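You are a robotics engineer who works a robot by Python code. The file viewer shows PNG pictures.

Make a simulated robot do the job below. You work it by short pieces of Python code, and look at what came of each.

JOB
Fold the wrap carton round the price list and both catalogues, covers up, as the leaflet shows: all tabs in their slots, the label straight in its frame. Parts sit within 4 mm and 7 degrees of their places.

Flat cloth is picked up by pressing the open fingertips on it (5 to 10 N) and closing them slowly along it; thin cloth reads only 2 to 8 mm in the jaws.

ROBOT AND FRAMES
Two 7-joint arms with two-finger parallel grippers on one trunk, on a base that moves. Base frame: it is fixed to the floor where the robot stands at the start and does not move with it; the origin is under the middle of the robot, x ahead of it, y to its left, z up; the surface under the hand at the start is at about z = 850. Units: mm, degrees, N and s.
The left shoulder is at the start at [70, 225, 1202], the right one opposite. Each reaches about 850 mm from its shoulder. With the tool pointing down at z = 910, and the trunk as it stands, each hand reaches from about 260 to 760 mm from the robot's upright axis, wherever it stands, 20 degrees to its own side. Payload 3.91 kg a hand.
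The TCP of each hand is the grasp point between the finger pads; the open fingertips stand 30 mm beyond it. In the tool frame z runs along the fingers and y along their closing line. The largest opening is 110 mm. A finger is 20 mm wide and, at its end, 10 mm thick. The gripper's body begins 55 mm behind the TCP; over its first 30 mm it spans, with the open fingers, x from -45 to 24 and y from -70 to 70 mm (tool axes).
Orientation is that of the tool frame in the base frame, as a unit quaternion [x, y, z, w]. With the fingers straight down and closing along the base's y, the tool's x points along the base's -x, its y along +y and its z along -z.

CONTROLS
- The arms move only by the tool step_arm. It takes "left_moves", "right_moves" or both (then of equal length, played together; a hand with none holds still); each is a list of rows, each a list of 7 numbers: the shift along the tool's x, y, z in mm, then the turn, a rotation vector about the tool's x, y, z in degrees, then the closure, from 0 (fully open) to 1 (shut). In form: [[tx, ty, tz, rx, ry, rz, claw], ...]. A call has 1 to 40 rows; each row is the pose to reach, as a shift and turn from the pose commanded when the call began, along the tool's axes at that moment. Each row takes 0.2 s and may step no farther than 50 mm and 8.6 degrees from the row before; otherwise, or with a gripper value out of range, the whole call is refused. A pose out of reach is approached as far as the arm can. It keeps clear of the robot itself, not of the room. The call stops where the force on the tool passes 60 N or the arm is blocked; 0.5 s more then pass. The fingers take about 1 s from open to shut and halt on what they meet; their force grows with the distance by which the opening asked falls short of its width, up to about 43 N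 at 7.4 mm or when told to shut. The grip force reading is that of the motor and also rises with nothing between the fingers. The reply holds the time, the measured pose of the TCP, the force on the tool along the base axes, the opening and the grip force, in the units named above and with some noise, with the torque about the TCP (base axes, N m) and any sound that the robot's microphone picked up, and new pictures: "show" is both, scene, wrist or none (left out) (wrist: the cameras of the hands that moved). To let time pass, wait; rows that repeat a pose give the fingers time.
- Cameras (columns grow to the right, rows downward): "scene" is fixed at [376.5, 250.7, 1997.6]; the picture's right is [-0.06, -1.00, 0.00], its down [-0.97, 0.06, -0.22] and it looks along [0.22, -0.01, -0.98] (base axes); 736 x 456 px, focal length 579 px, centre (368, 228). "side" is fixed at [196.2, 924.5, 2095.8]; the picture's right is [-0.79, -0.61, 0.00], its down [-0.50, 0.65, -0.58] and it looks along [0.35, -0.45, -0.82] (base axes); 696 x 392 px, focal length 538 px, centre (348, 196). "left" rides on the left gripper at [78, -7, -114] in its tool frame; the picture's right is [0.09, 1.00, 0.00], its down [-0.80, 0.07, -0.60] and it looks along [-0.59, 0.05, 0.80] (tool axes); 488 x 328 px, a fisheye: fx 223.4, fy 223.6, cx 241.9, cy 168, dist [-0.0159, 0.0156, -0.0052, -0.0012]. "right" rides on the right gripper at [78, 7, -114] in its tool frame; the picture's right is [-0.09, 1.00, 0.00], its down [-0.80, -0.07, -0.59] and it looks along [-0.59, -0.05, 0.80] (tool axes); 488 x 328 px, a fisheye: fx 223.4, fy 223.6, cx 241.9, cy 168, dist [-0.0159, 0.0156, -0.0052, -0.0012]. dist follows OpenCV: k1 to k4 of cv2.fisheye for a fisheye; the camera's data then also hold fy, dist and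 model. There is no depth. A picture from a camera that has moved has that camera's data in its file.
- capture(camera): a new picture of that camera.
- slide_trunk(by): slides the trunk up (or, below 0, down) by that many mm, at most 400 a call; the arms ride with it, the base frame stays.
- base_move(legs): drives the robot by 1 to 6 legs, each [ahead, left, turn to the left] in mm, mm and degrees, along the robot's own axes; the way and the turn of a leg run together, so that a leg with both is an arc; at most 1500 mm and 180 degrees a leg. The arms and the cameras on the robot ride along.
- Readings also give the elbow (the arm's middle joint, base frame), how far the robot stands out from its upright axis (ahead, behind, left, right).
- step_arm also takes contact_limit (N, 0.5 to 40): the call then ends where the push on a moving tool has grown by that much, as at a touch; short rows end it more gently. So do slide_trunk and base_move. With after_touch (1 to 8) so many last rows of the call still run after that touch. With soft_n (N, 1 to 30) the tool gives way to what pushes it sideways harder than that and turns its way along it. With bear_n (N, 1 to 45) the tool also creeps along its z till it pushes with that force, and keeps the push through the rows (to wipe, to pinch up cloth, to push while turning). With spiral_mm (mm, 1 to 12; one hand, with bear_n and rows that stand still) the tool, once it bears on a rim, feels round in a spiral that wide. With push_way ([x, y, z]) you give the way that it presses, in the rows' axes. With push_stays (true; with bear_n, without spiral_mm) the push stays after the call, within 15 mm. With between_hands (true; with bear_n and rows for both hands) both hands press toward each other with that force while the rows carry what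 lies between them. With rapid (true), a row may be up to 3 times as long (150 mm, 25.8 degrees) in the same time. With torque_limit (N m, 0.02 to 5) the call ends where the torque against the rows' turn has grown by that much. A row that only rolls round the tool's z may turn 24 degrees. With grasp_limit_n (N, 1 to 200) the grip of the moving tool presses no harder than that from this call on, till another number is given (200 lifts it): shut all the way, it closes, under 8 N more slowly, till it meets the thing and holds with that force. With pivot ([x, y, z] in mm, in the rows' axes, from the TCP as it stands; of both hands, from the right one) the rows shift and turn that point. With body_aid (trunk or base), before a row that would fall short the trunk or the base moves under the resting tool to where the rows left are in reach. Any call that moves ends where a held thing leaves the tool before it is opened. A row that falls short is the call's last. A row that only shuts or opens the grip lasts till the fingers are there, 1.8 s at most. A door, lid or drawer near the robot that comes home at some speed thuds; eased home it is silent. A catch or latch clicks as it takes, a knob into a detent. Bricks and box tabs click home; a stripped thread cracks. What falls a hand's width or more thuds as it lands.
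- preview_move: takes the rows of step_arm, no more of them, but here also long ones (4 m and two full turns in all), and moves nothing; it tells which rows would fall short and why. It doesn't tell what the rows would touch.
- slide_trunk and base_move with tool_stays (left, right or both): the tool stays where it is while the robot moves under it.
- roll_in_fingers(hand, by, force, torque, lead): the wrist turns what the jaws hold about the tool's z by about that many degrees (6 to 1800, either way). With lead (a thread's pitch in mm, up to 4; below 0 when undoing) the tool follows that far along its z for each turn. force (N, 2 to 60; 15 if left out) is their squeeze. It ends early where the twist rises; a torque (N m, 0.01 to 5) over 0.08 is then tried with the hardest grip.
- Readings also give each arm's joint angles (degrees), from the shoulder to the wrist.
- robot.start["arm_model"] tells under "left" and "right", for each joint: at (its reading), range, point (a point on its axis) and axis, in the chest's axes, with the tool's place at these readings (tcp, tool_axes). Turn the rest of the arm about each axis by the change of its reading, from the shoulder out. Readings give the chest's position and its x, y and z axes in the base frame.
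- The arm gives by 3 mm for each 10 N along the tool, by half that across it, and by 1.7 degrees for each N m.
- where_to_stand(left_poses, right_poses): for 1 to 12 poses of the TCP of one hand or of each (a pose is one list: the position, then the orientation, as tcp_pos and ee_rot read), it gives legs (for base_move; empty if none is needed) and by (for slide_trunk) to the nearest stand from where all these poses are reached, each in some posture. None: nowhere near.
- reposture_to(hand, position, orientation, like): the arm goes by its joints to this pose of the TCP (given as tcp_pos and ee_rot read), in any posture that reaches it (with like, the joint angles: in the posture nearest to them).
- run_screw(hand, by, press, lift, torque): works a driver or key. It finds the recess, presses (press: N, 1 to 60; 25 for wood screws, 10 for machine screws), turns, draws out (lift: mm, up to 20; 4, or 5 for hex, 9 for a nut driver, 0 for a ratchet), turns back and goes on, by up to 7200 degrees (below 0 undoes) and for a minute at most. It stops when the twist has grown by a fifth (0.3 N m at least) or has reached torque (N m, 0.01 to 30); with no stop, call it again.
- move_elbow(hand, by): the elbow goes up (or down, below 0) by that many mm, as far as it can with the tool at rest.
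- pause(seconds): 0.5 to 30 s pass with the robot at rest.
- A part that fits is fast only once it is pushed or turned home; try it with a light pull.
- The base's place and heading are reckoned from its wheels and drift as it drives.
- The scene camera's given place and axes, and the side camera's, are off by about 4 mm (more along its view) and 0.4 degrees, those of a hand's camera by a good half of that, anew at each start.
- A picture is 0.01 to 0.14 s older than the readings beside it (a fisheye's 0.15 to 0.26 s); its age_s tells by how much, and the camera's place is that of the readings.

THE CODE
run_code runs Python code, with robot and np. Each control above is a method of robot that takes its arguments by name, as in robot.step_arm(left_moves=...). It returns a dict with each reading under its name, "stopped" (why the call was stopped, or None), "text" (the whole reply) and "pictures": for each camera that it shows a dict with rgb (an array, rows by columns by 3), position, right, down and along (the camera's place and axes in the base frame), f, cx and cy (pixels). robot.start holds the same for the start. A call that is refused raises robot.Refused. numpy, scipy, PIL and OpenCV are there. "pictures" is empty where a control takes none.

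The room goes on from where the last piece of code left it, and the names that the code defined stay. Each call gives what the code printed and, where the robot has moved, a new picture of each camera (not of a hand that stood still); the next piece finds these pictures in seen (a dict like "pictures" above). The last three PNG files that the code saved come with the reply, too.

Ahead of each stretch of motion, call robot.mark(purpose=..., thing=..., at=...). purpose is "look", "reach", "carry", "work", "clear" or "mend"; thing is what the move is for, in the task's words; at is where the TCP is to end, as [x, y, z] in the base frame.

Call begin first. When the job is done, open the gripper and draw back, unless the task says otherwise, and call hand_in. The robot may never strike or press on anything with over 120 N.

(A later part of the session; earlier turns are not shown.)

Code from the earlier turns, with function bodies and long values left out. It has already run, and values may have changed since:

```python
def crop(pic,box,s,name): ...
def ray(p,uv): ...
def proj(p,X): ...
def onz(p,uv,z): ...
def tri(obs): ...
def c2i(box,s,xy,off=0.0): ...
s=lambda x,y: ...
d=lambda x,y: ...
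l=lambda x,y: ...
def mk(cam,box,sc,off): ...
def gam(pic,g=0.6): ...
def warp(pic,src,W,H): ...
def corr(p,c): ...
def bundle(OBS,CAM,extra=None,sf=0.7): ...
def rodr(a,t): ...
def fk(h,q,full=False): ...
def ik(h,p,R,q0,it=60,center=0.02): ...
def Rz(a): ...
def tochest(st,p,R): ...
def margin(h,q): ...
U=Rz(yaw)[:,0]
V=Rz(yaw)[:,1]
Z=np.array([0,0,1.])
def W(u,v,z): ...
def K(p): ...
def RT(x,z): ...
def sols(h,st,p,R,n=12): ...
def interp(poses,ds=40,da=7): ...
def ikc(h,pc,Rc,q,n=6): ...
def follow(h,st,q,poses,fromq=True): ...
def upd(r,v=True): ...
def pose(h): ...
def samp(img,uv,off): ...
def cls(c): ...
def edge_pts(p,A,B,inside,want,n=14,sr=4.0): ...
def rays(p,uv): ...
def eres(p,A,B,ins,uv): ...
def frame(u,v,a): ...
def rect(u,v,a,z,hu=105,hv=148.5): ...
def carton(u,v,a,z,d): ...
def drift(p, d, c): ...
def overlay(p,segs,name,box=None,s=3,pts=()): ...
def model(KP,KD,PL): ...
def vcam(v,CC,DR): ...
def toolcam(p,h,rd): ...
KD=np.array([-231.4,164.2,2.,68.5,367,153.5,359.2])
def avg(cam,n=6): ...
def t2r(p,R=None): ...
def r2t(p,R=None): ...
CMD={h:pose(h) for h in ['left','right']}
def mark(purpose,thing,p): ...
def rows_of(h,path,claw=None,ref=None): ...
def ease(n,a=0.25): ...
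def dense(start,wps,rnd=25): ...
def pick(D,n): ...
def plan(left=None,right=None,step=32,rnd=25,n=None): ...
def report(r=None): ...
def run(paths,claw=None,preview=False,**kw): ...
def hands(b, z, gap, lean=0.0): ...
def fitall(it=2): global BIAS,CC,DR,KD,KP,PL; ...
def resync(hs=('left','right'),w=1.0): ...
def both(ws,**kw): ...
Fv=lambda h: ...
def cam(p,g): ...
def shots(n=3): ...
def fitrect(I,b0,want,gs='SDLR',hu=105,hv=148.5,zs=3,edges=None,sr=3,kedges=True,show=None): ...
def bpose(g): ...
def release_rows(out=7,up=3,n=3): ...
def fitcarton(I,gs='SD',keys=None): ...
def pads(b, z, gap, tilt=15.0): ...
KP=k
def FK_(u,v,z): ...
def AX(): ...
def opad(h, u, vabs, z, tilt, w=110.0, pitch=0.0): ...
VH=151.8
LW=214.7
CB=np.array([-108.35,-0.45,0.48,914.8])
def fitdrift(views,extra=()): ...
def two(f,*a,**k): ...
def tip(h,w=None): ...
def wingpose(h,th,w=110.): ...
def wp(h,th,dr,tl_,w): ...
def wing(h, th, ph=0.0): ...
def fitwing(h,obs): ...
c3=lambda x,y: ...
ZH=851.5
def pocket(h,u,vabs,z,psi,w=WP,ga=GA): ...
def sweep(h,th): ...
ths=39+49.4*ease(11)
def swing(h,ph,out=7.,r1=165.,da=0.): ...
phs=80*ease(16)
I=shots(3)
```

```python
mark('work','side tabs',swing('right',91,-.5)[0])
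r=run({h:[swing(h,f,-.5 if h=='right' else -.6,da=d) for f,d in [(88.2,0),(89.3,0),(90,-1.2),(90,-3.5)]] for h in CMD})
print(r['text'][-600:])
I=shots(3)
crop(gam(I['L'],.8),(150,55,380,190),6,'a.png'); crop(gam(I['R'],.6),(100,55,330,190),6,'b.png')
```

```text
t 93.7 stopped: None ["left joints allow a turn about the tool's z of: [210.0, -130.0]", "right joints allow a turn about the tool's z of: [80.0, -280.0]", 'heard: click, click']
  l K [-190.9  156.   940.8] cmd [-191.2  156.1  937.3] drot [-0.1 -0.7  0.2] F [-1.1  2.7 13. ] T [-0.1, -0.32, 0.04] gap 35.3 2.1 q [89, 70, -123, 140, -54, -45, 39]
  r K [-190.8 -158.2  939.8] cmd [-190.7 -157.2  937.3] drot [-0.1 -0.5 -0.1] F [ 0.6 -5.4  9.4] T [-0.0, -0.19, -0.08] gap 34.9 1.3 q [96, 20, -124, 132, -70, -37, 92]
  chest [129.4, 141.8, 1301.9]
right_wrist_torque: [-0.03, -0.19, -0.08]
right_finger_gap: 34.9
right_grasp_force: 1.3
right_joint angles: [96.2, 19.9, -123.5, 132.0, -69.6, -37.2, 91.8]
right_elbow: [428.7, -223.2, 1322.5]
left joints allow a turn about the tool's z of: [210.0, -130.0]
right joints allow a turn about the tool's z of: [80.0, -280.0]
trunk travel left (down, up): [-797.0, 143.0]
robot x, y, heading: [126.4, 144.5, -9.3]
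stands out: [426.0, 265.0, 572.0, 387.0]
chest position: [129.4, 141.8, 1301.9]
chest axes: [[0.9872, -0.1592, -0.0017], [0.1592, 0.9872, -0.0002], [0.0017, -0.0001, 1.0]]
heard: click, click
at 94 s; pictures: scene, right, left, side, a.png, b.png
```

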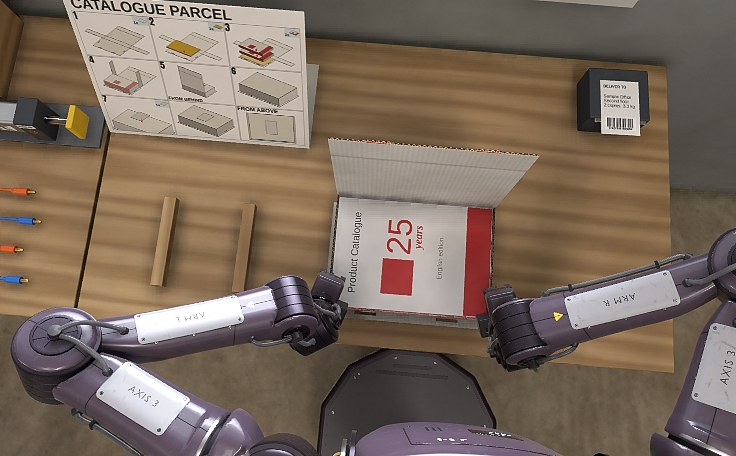

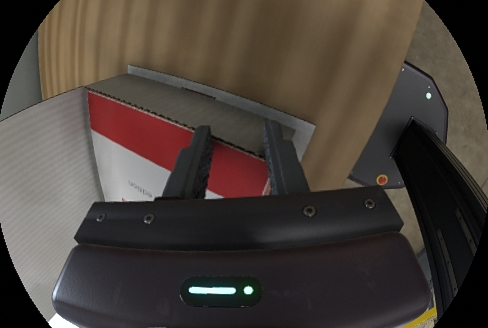

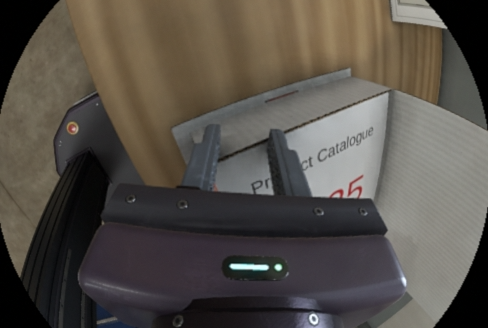

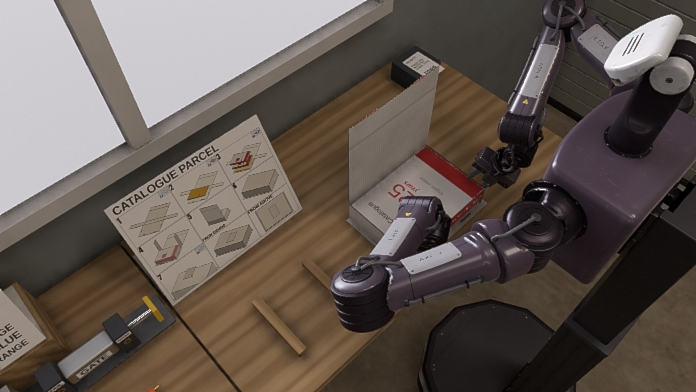

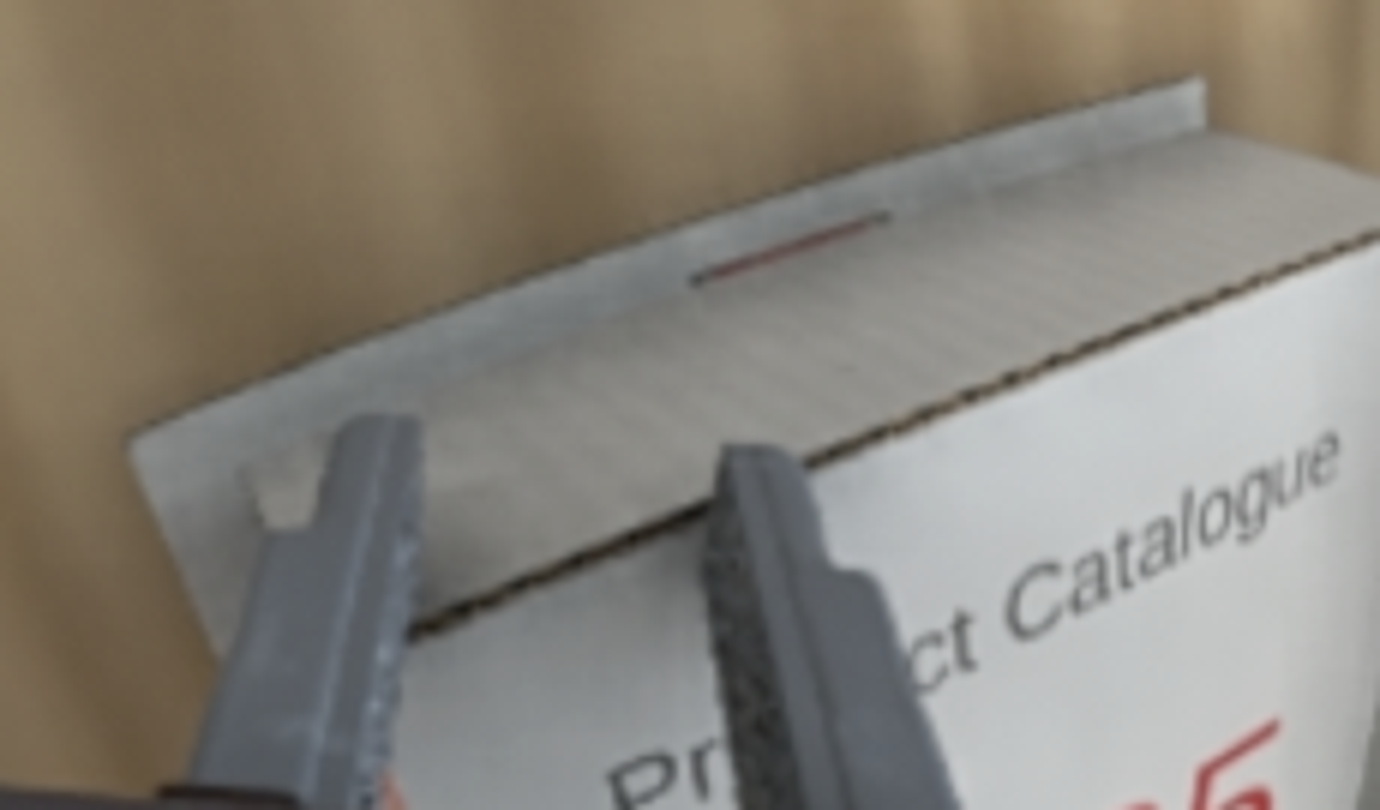

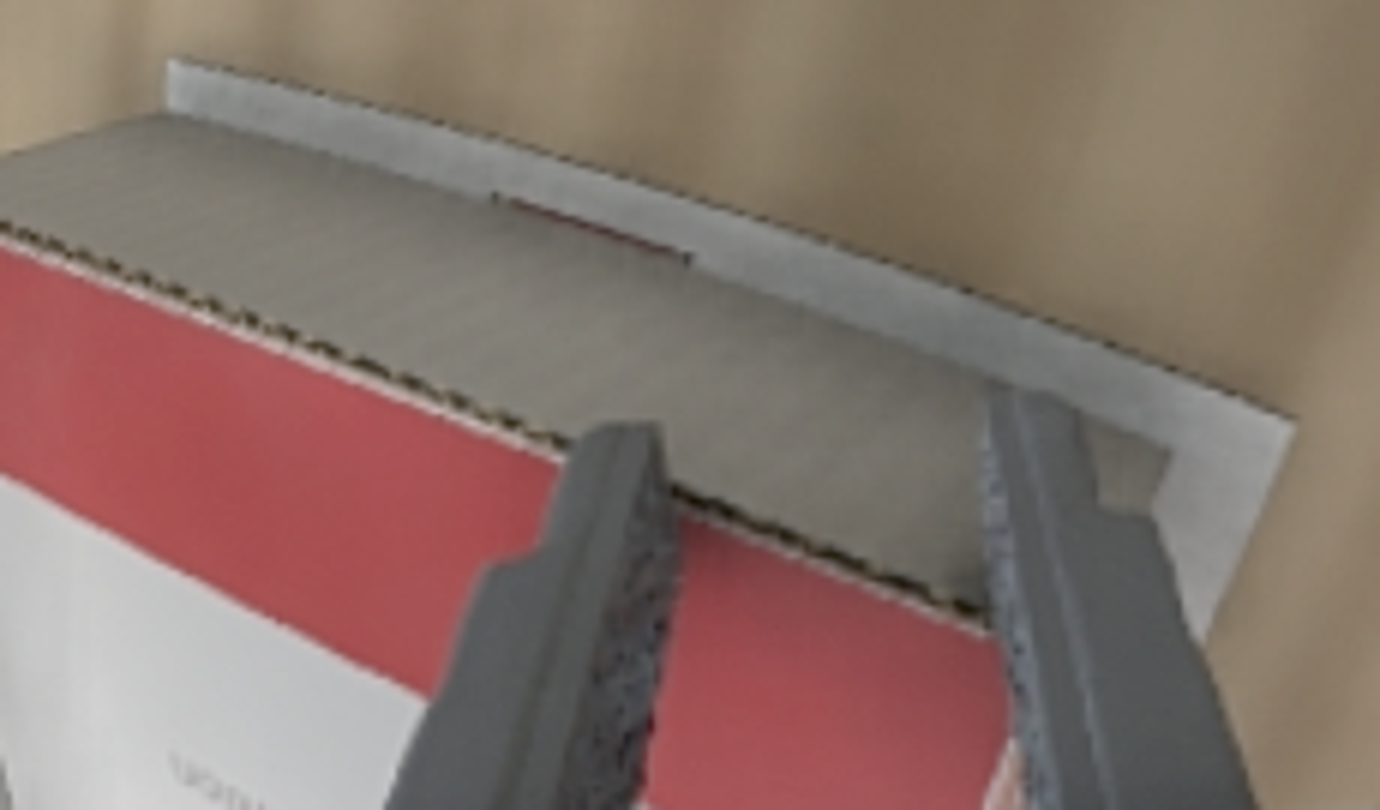

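```python
mark('clear','side tabs',swing('right',90,12,da=12)[0])
r=run({h:[swing(h,90,o,da=d) for o,d in [(0.5,0),(4,5),(12,12)]] for h in CMD})
I=shots(3)
crop(gam(I['L'],.8),(150,55,380,190),5,'a.png'); crop(gam(I['R'],.6),(100,55,330,190),5,'b.png')
print(K(tri([(I['S'],(329,139)),(I['D'],(349,129))])[0]),K(tri([(I['S'],(539,154.5)),(I['D'],(438,75))])[0]))
k=fitcarton(I,keys=['f','sL','sR'])
c=fitrect(I,CB,('wr','twryk'),'SD',zs=.5,sr=1.5)
LL=218.8; ZL=920.8
def lidpose(al,be,psi,v,d=48.,gap=0.,h='left',w=110.):
    a=np.radians(al); g_=np.radians(al+be); p_=np.radians(psi); uu,vv=AX()
    n=np.array([np.cos(g_),np.sin(g_)]); t=np.array([-np.sin(g_),np.cos(g_)]); c=np.array([np.cos(p_),np.sin(p_)])
    Pp=np.array([0.3,ZL])+LL*np.array([-np.sin(a),np.cos(a)])+d*t+(1.5+gap+max(0,10*c@n))*n
    zt=-Z*np.cos(p_)+uu*np.sin(p_); e=uu*np.cos(p_)+Z*np.sin(p_)
    return (FK_(Pp[0],v,Pp[1])-30*zt+w/2*e,RT(vv,zt))
st0=lidpose(0,0,20,200,gap=42); print(K(st0[0]))
wl=[(W(-150,205,1040),RT(V,-Z*np.cos(.38)+U*np.sin(.38))),st0,lidpose(0,0,20,115,gap=40)]
arc=[lidpose(a,a*.16,20+a*8/90,115-a*85/90) for a in np.linspace(5,90,10)]+[lidpose(90,b,29,30) for b in (30,50,70,90)]
pv=run({'left':plan(left=wl,n=12)['left']+arc},preview=True)
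```

```text
t 94.9 stopped: None ["left joints allow a turn about the tool's z of: [210.0, -130.0]", "right joints allow a turn about the tool's z of: [80.0, -270.0]"]
  l K [-191.5  167.9  950.9] cmd [-191.2  168.7  952.8] drot [-0.1 -0.1 -0.2] F [ 0.3  0.5 -0.3] T [-0.0, 0.02, 0.01] gap 34.9 0.1 q [91, 75, -122, 142, -56, -42, 37]
  r K [-190.8 -167.3  953.2] cmd [-190.7 -169.7  952.8] drot [ 0.1  0.  -0.1] F [-0.4  0.7  0.3] T [-0.04, 0.0, -0.01] gap 34.9 0.1 q [98, 24, -123, 135, -70, -36, 90]
  chest [131.8, 141.2, 1302.6]
[   1.9  151.1 1208.6] [  17.5 -167.  1161.1]
carton [0.18, -0.47, 0.06, 851.1] 25 6.1
SD [-108.55, -1.23, 0.46, 914.34] cost 54.9 {'S': {'f': 22, 'b': 24, 'l': 22, 'r': 19}, 'D': {'f': 11, 'b': 23, 'l': 19, 'r': 23}}
[  94.7  200.  1234.6]
left hand would fall short: row 18, 19, 20, 21, 22, 23, 24, 25 (row 18: joint 4, 5 at its end (1 is at the shoulder); short by 29.0 mm and 1.0 degrees; another posture of the arm reaches the last pose; with body_aid the robot looks for a place from which the rows are in reach)
at 95 s; pictures: scene, right, left, side, a.png, b.png
```

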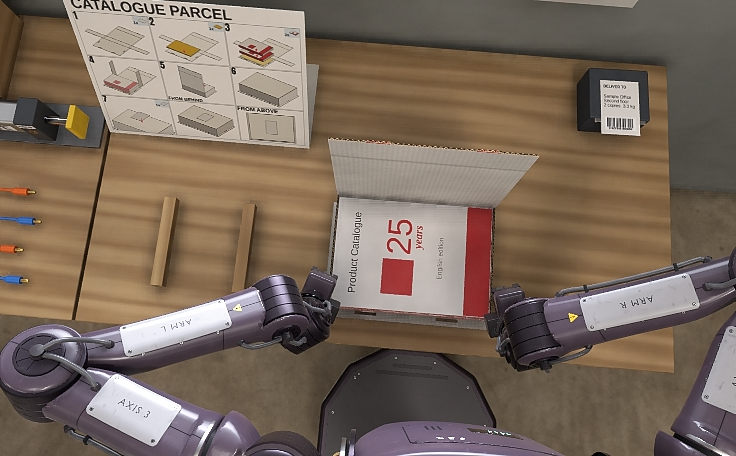

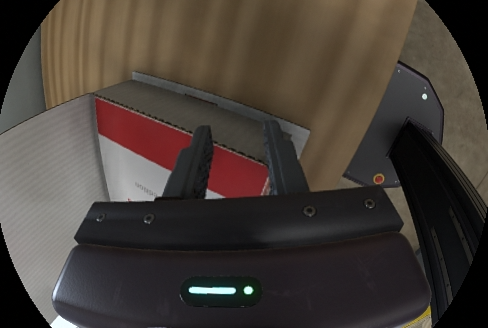

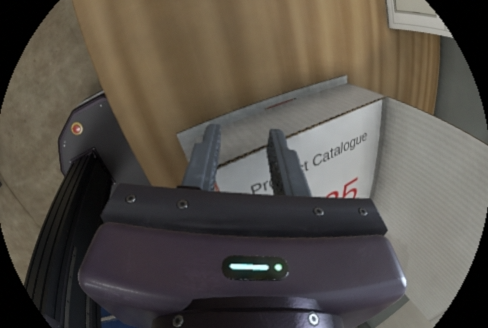

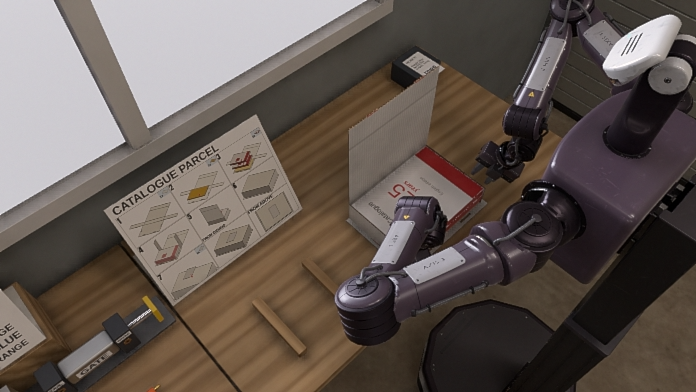

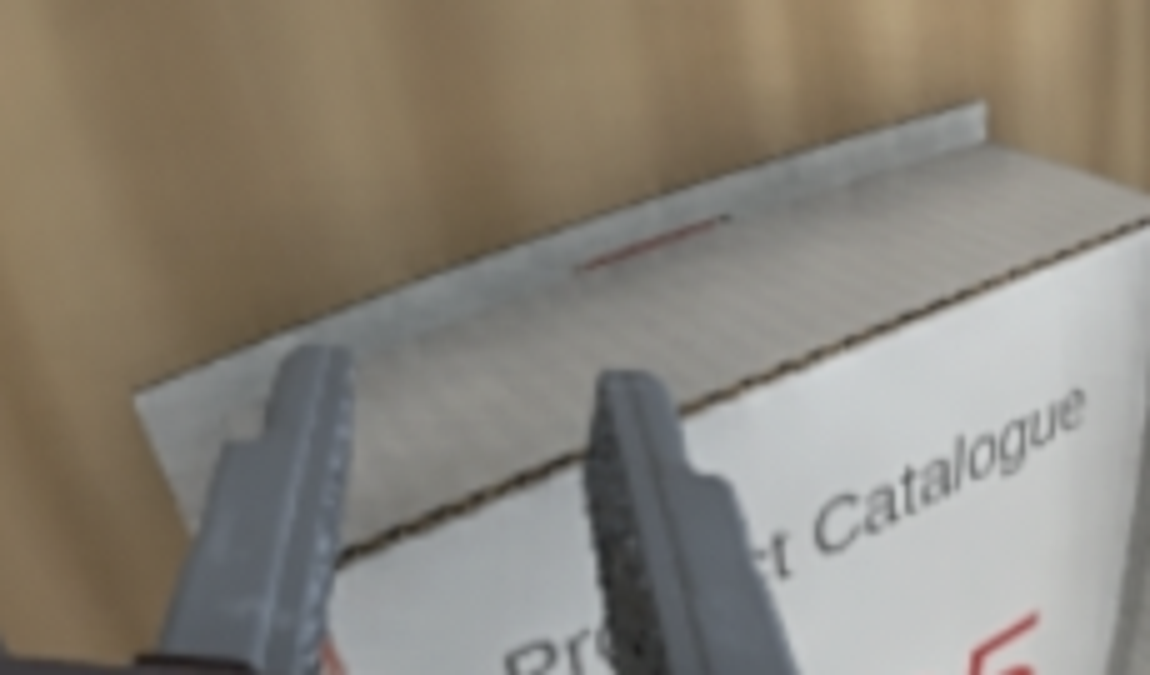

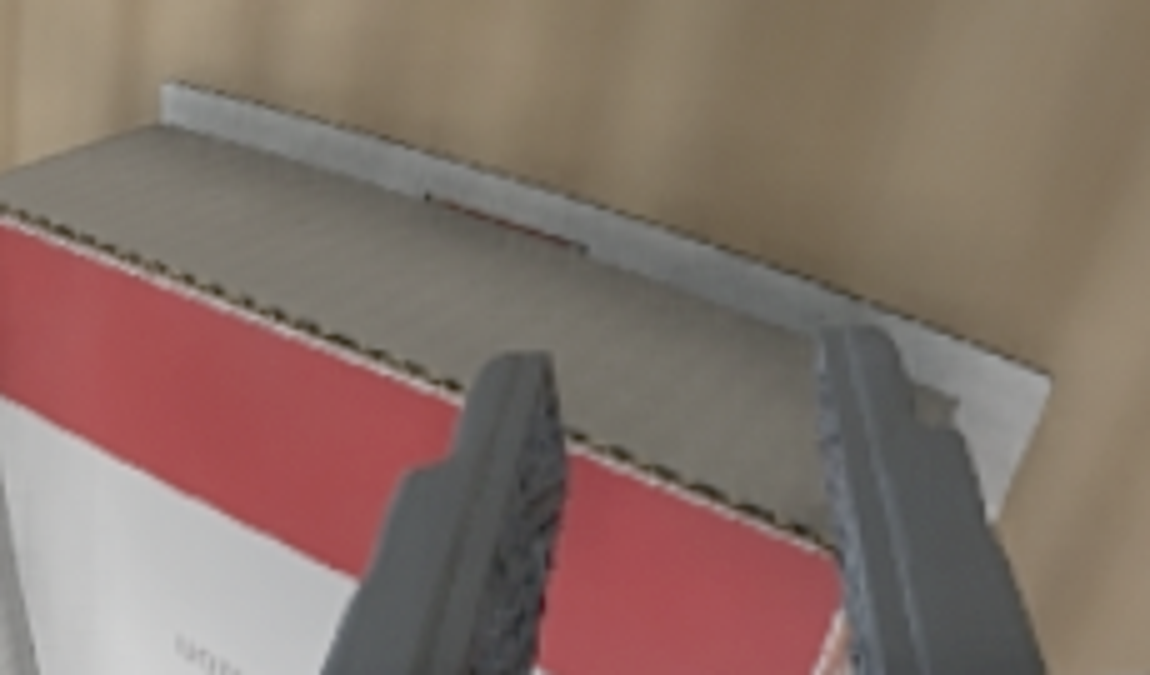

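```python
def lidpath(h,v0,v1,ps):
    s_=1 if h=='left' else -1
    out=[lidpose(a,a*.16,np.interp(a,[0,45,90],ps[:3]),v0+(v1-v0)*min(1,a/55)) for a in np.linspace(0,90,10)]+[lidpose(90,b,np.interp(b,[14,90],ps[2:]),v1) for b in (30,50,70,90)]
    return out
for v1 in (30,-30,-70):
    for ps in ([20,10,5,28],[20,15,10,28],[25,20,10,28],[15,5,5,28]):
        wl=[(W(-150,205,1040),RT(V,-Z*np.cos(.3)+U*np.sin(.3))),lidpose(0,0,ps[0],200,gap=42),lidpose(0,0,ps[0],115,gap=40)]
        print(v1,ps,end=' '); pv=run({'left':plan(left=wl,n=12)['left']+lidpath('left',100,v1,ps)},preview=True)
```

```text
30 [20, 10, 5, 28] every row is in reach
30 [20, 15, 10, 28] every row is in reach
30 [25, 20, 10, 28] every row is in reach
30 [15, 5, 5, 28] every row is in reach
-30 [20, 10, 5, 28] every row is in reach
-30 [20, 15, 10, 28] every row is in reach
-30 [25, 20, 10, 28] every row is in reach
-30 [15, 5, 5, 28] every row is in reach
-70 [20, 10, 5, 28] left hand would fall short: row 20, 21, 22, 23, 24, 25, 26 (row 20: the arm would meet the other arm; short by 10.0 mm and 0.0 degrees; another posture of the arm reaches the last pose; with body_aid the robot looks for a place from which the rows are in reach)
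-70 [20, 15, 10, 28] left hand would fall short: row 19, 20, 21, 22, 23, 24, 25, 26 (row 19: the arm would meet the other arm; short by 22.0 mm and 0.0 degrees; another posture of the arm reaches the last pose; with body_aid the robot looks for a place from which the rows are in reach)
-70 [25, 20, 10, 28] left hand would fall short: row 19, 20, 21, 22, 23, 24, 25, 26 (row 19: the arm would meet the other arm; short by 31.0 mm and 1.0 degrees; another posture of the arm reaches the last pose; with body_aid the robot looks for a place from which the rows are in reach)
-70 [15, 5, 5, 28] left hand would fall short: row 20, 21, 22, 23, 24, 25, 26 (row 20: the arm would meet the other arm; short by 9.0 mm and 0.0 degrees; another posture of the arm reaches the last pose; with body_aid the robot looks for a place from which the rows are in reach)
at 95 s; pictures: scene, side
```

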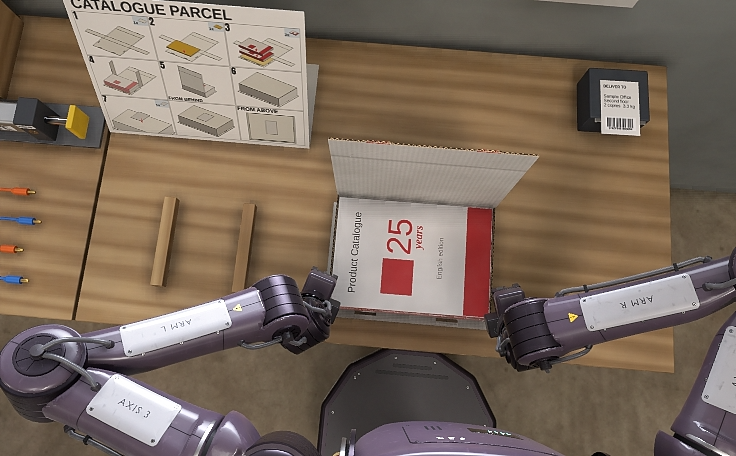

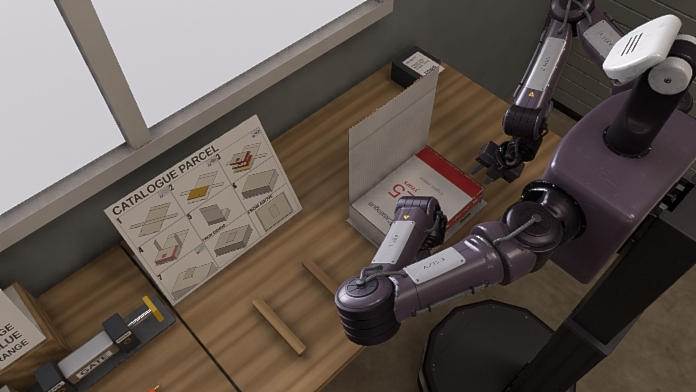

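```python
resync(w=.6)
VL=25
def psi_of(be,clr=8.,d=48.): b=np.radians(be); return np.degrees(np.arcsin((d*np.sin(b)+1.5-1.5*np.cos(b)+clr)/110))
wl=[(W(-160,220,1030),RT(V,-Z*np.cos(.35)+U*np.sin(.35))),lidpose(0,0,20,218,gap=42),lidpose(0,0,20,110,gap=42),lidpose(0,0,20,VL,gap=22)]
Rr=r2t(*CMD['right'])[1]
wr=[(W(-170,-255,990),Rr)]
pth=plan(left=wl,right=wr,step=32,rnd=36); print(len(pth['left']))
arc=[lidpose(a,a*.16,np.interp(a,[0,45,90],[20,13,psi_of(14.4)]),VL) for a in np.linspace(0,90,10)]+[lidpose(90,b,psi_of(b),VL) for b in (25,40,55,70,90)]
pv=run({'left':pth['left']+arc,'right':pth['right']+[pth['right'][-1]]*len(arc)},preview=True)
if 'every row' in pv['text']:
    mark('reach','carton lid',wl[-1][0]); r=run(pth,claw={'left':0.})
```

```text
20
every row is in reach
t 100.1 stopped: None ["left joints allow a turn about the tool's z of: [250.0, -110.0]", "right joints allow a turn about the tool's z of: [110.0, -240.0]"]
  l K [  74.1   26.8 1235.7] cmd [  75.    24.9 1234.6] drot [ 0.1 -0.1 -0.3] F [0.5 0.1 0.1] T [0.02, -0.02, 0.0] gap 109.8 0.0 q [132, 18, -118, 84, -71, 22, 64]
  r K [-169.2 -255.2  989.4] cmd [-170. -255.  990.] drot [0.2 0.1 0.1] F [ 0.4 -0.  -0.6] T [-0.0, 0.03, -0.01] gap 34.9 0.1 q [106, 54, -124, 142, -66, -33, 64]
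  chest [132.3, 139.0, 1300.4]
at 100 s; pictures: scene, right, left, side
```

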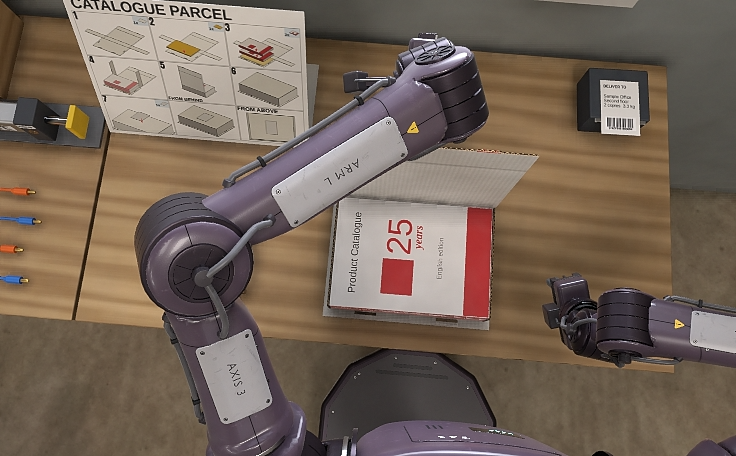

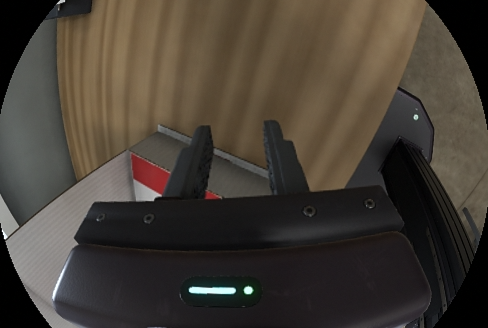

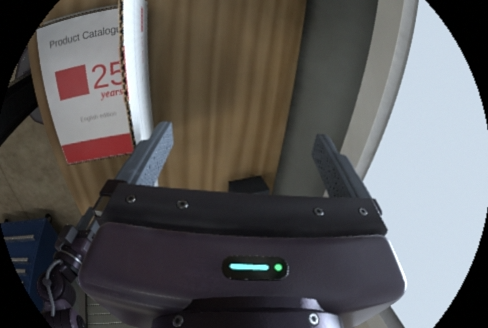

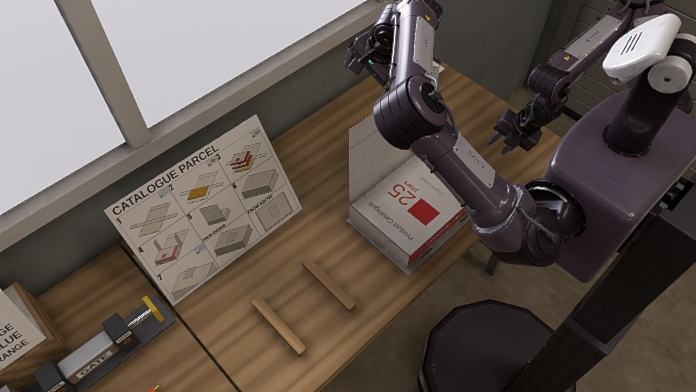

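```python
resync(['left'],w=.6)
def lid_s(s_):
    if s_<=90: return lidpose(s_,s_*.16,np.interp(s_,[0,45,90],[20,13,psi_of(14.4)]),VL,gap=np.interp(s_,[0,20],[14,0]))
    be=14.4+(s_-90)*3; return lidpose(90,be,psi_of(be),VL)
ss=(90+(40-14.4)/3)*ease(20)
mark('work','carton lid',lid_s(ss[-1])[0])
r=run({'left':[lid_s(s_) for s_ in ss]})
def lidseg(al,be):
    a=np.radians(al); g_=np.radians(al+be); P0=np.array([0.3,ZL]); P1=P0+LL*np.array([-np.sin(a),np.cos(a)]); P2=P1+67.7*np.array([-np.sin(g_),np.cos(g_)])
    Q=lambda P,v:FK_(P[0],v,P[1]); o=[(Q(P,-153),Q(P,153)) for P in(P0,P1,P2)]
    for v in(-153,153): o+=[(Q(P0,v),Q(P1,v)),(Q(P1,v),Q(P2,v))]
    return o
I=shots(3)
overlay(I['L'],lidseg(90,40),'a.png',box=(0,0,488,240),s=3)
overlay(I['S'],lidseg(90,40),'b.png',box=(300,170,540,360),s=5)
overlay(I['R'],lidseg(90,40),'c.png',box=(0,0,488,240),s=3)
```

```text
t 104.6 stopped: None ["left joints allow a turn about the tool's z of: [200.0, -60.0]"]
  l K [-214.8   23.   941.4] cmd [-215.1   24.5  938.7] drot [-0.2  0.4 -0.1] F [-0.6  1.2  9.5] T [0.03, 0.41, -0.03] gap 109.4 0.1 q [104, 11, -130, 136, -63, -33, 119]
  r K [-169.2 -255.   989.3] cmd [-170. -255.  990.] drot [0.2 0.1 0.1] F [-0.5  0.1 -1. ] T [0.01, 0.01, 0.0] gap 34.9 0.1 q [106, 54, -124, 142, -66, -32, 64]
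  chest [130.2, 139.5, 1300.6]
at 105 s; pictures: scene, left, side, a.png, b.png, c.png
```

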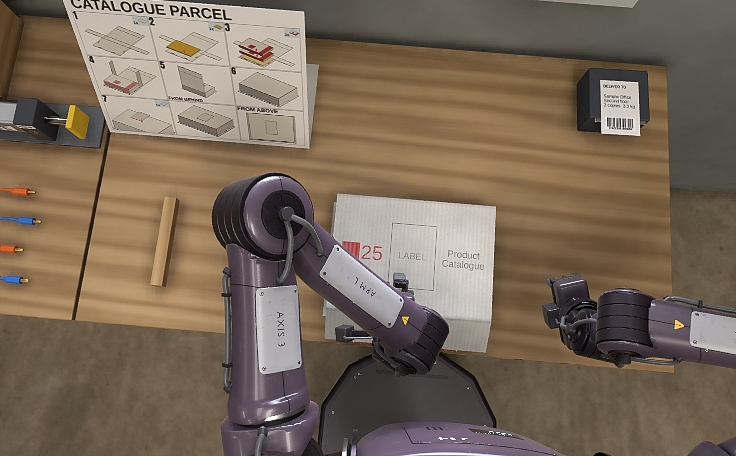

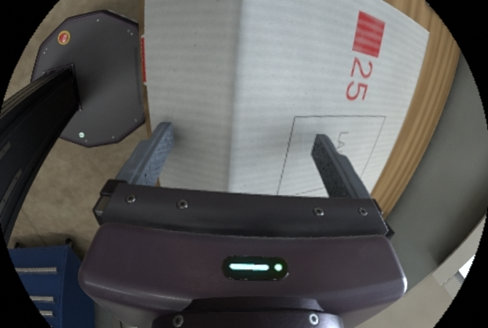

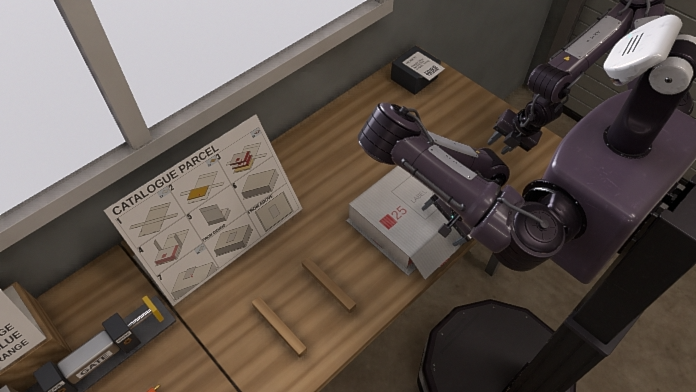

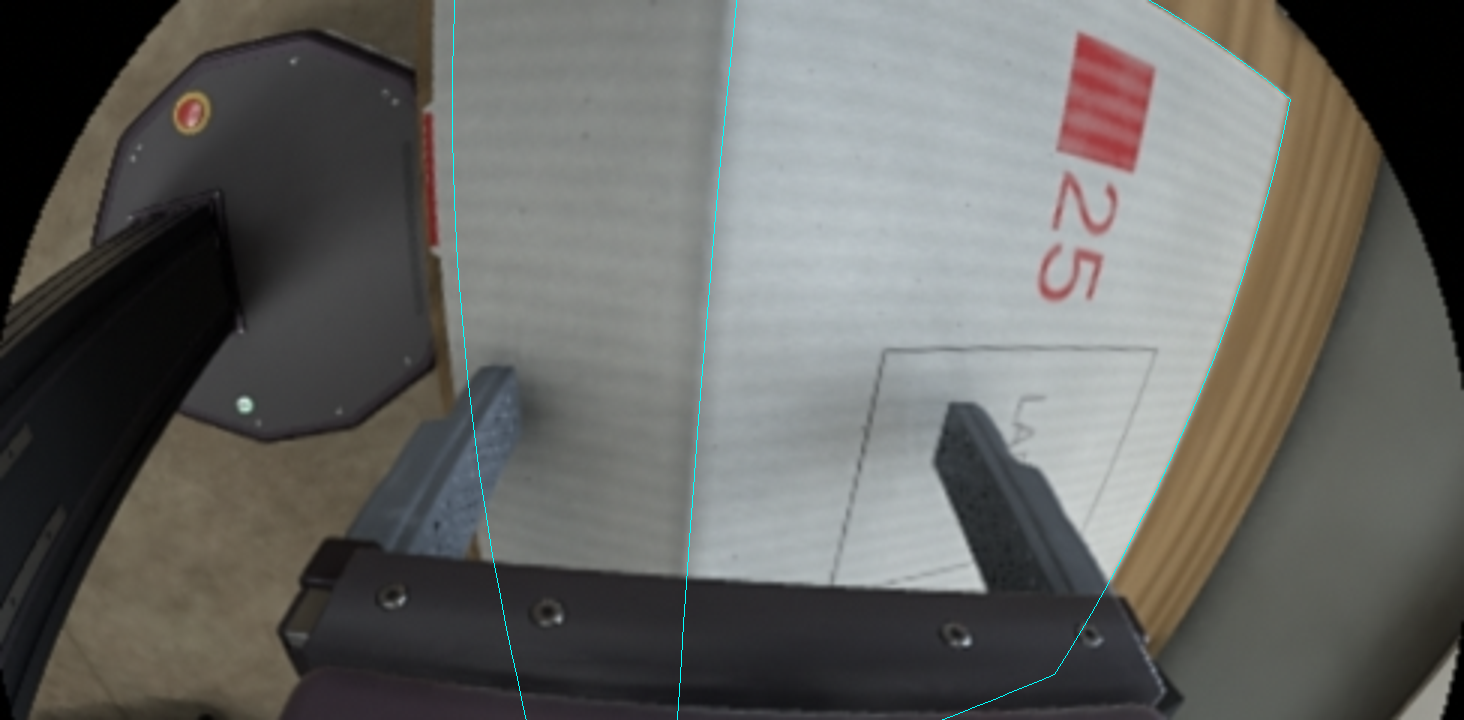

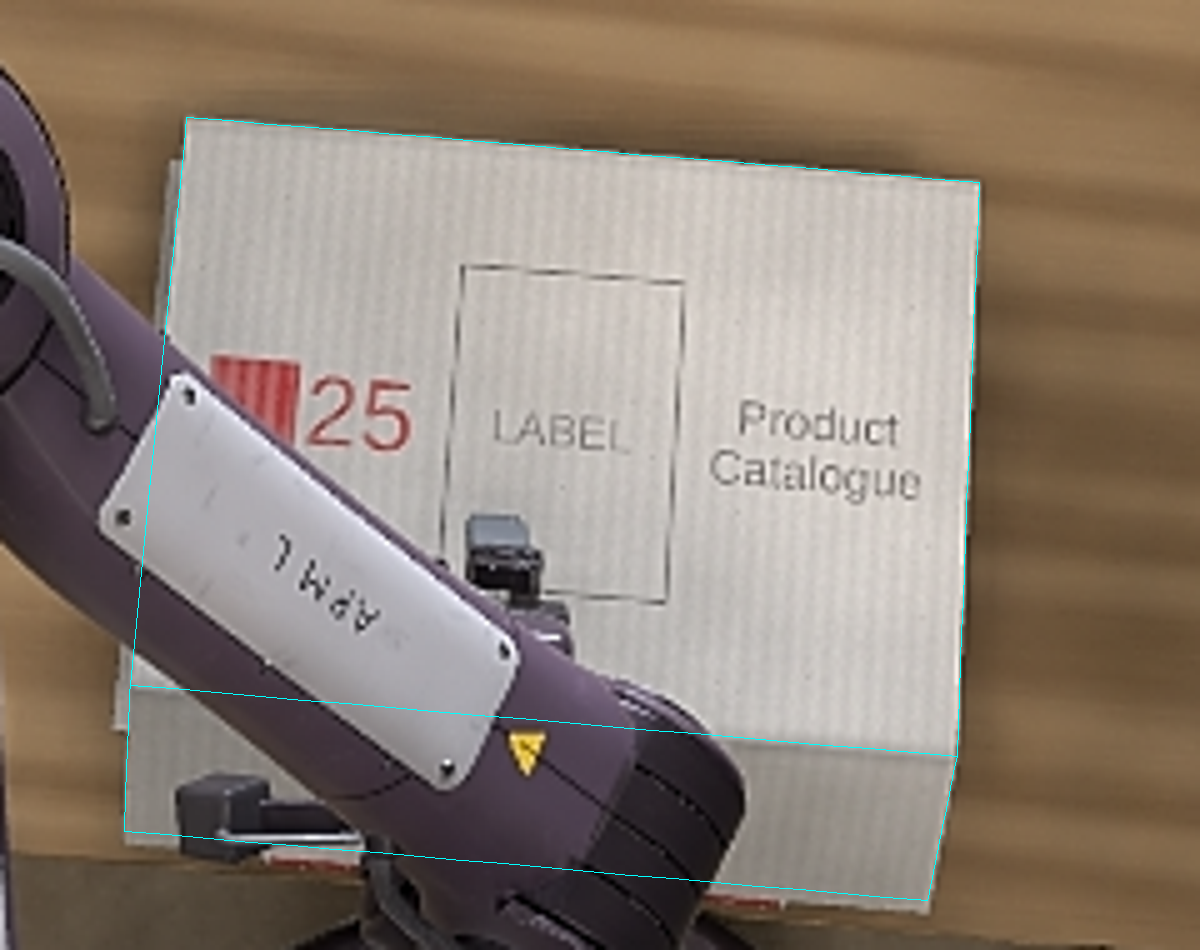

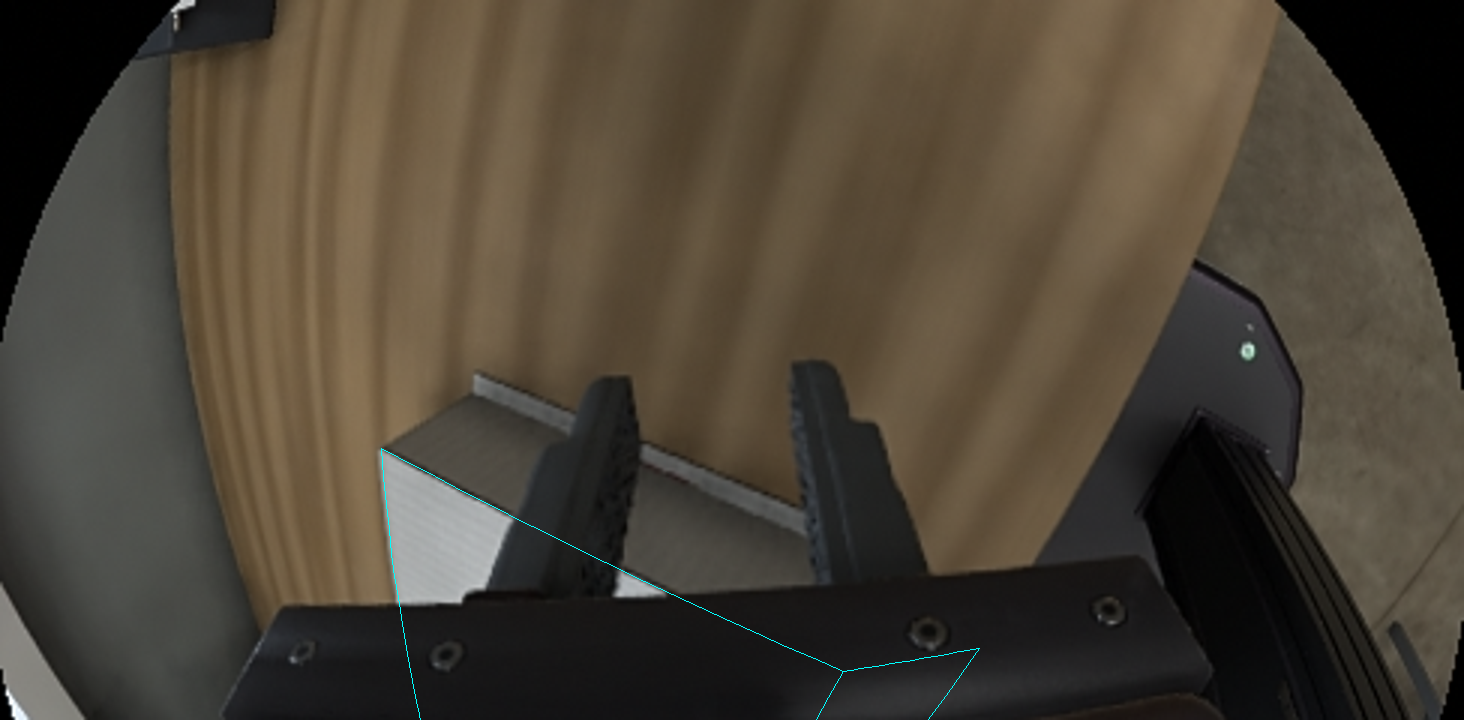

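```python
bs=40+40*ease(8)
f_=lambda be: lidpose(np.interp(be,[48,70],[90,87.8]),be,psi_of(be,10,46),VL,d=np.interp(be,[40,50],[48,46]))
mark('work','carton front flap',f_(80)[0])
r=run({'left':[f_(b) for b in bs]})
I=shots(3)
overlay(I['L'],lidseg(87.8,80)+list(carton(*KP,KD).values())[:1],'a.png',box=(60,0,440,220),s=3.8)
overlay(I['S'],lidseg(87.8,80),'b.png',box=(300,170,540,360),s=5)
overlay(I['D'],lidseg(87.8,80),'c.png',box=(330,150,500,300),s=7)
```

```text
t 106.5 stopped: None ["left joints allow a turn about the tool's z of: [130.0, -50.0]"]
  l K [-203.2   21.5  937.8] cmd [-197.4   24.5  938.6] drot [-0.1  1.4 -0.1] F [-9.4  0.4 -1.3] T [-0.01, 0.5, -0.01] gap 110.1 0.8 q [102, 4, -132, 134, -70, -43, 129]
  r K [-169.4 -255.2  989.6] cmd [-170. -255.  990.] drot [0.2 0.1 0.1] F [ 0.8  0.  -0.1] T [-0.01, -0.0, -0.05] gap 34.9 0.0 q [106, 54, -124, 142, -66, -32, 64]
  chest [129.1, 139.4, 1300.0]
at 107 s; pictures: scene, left, side, a.png, b.png, c.png
```

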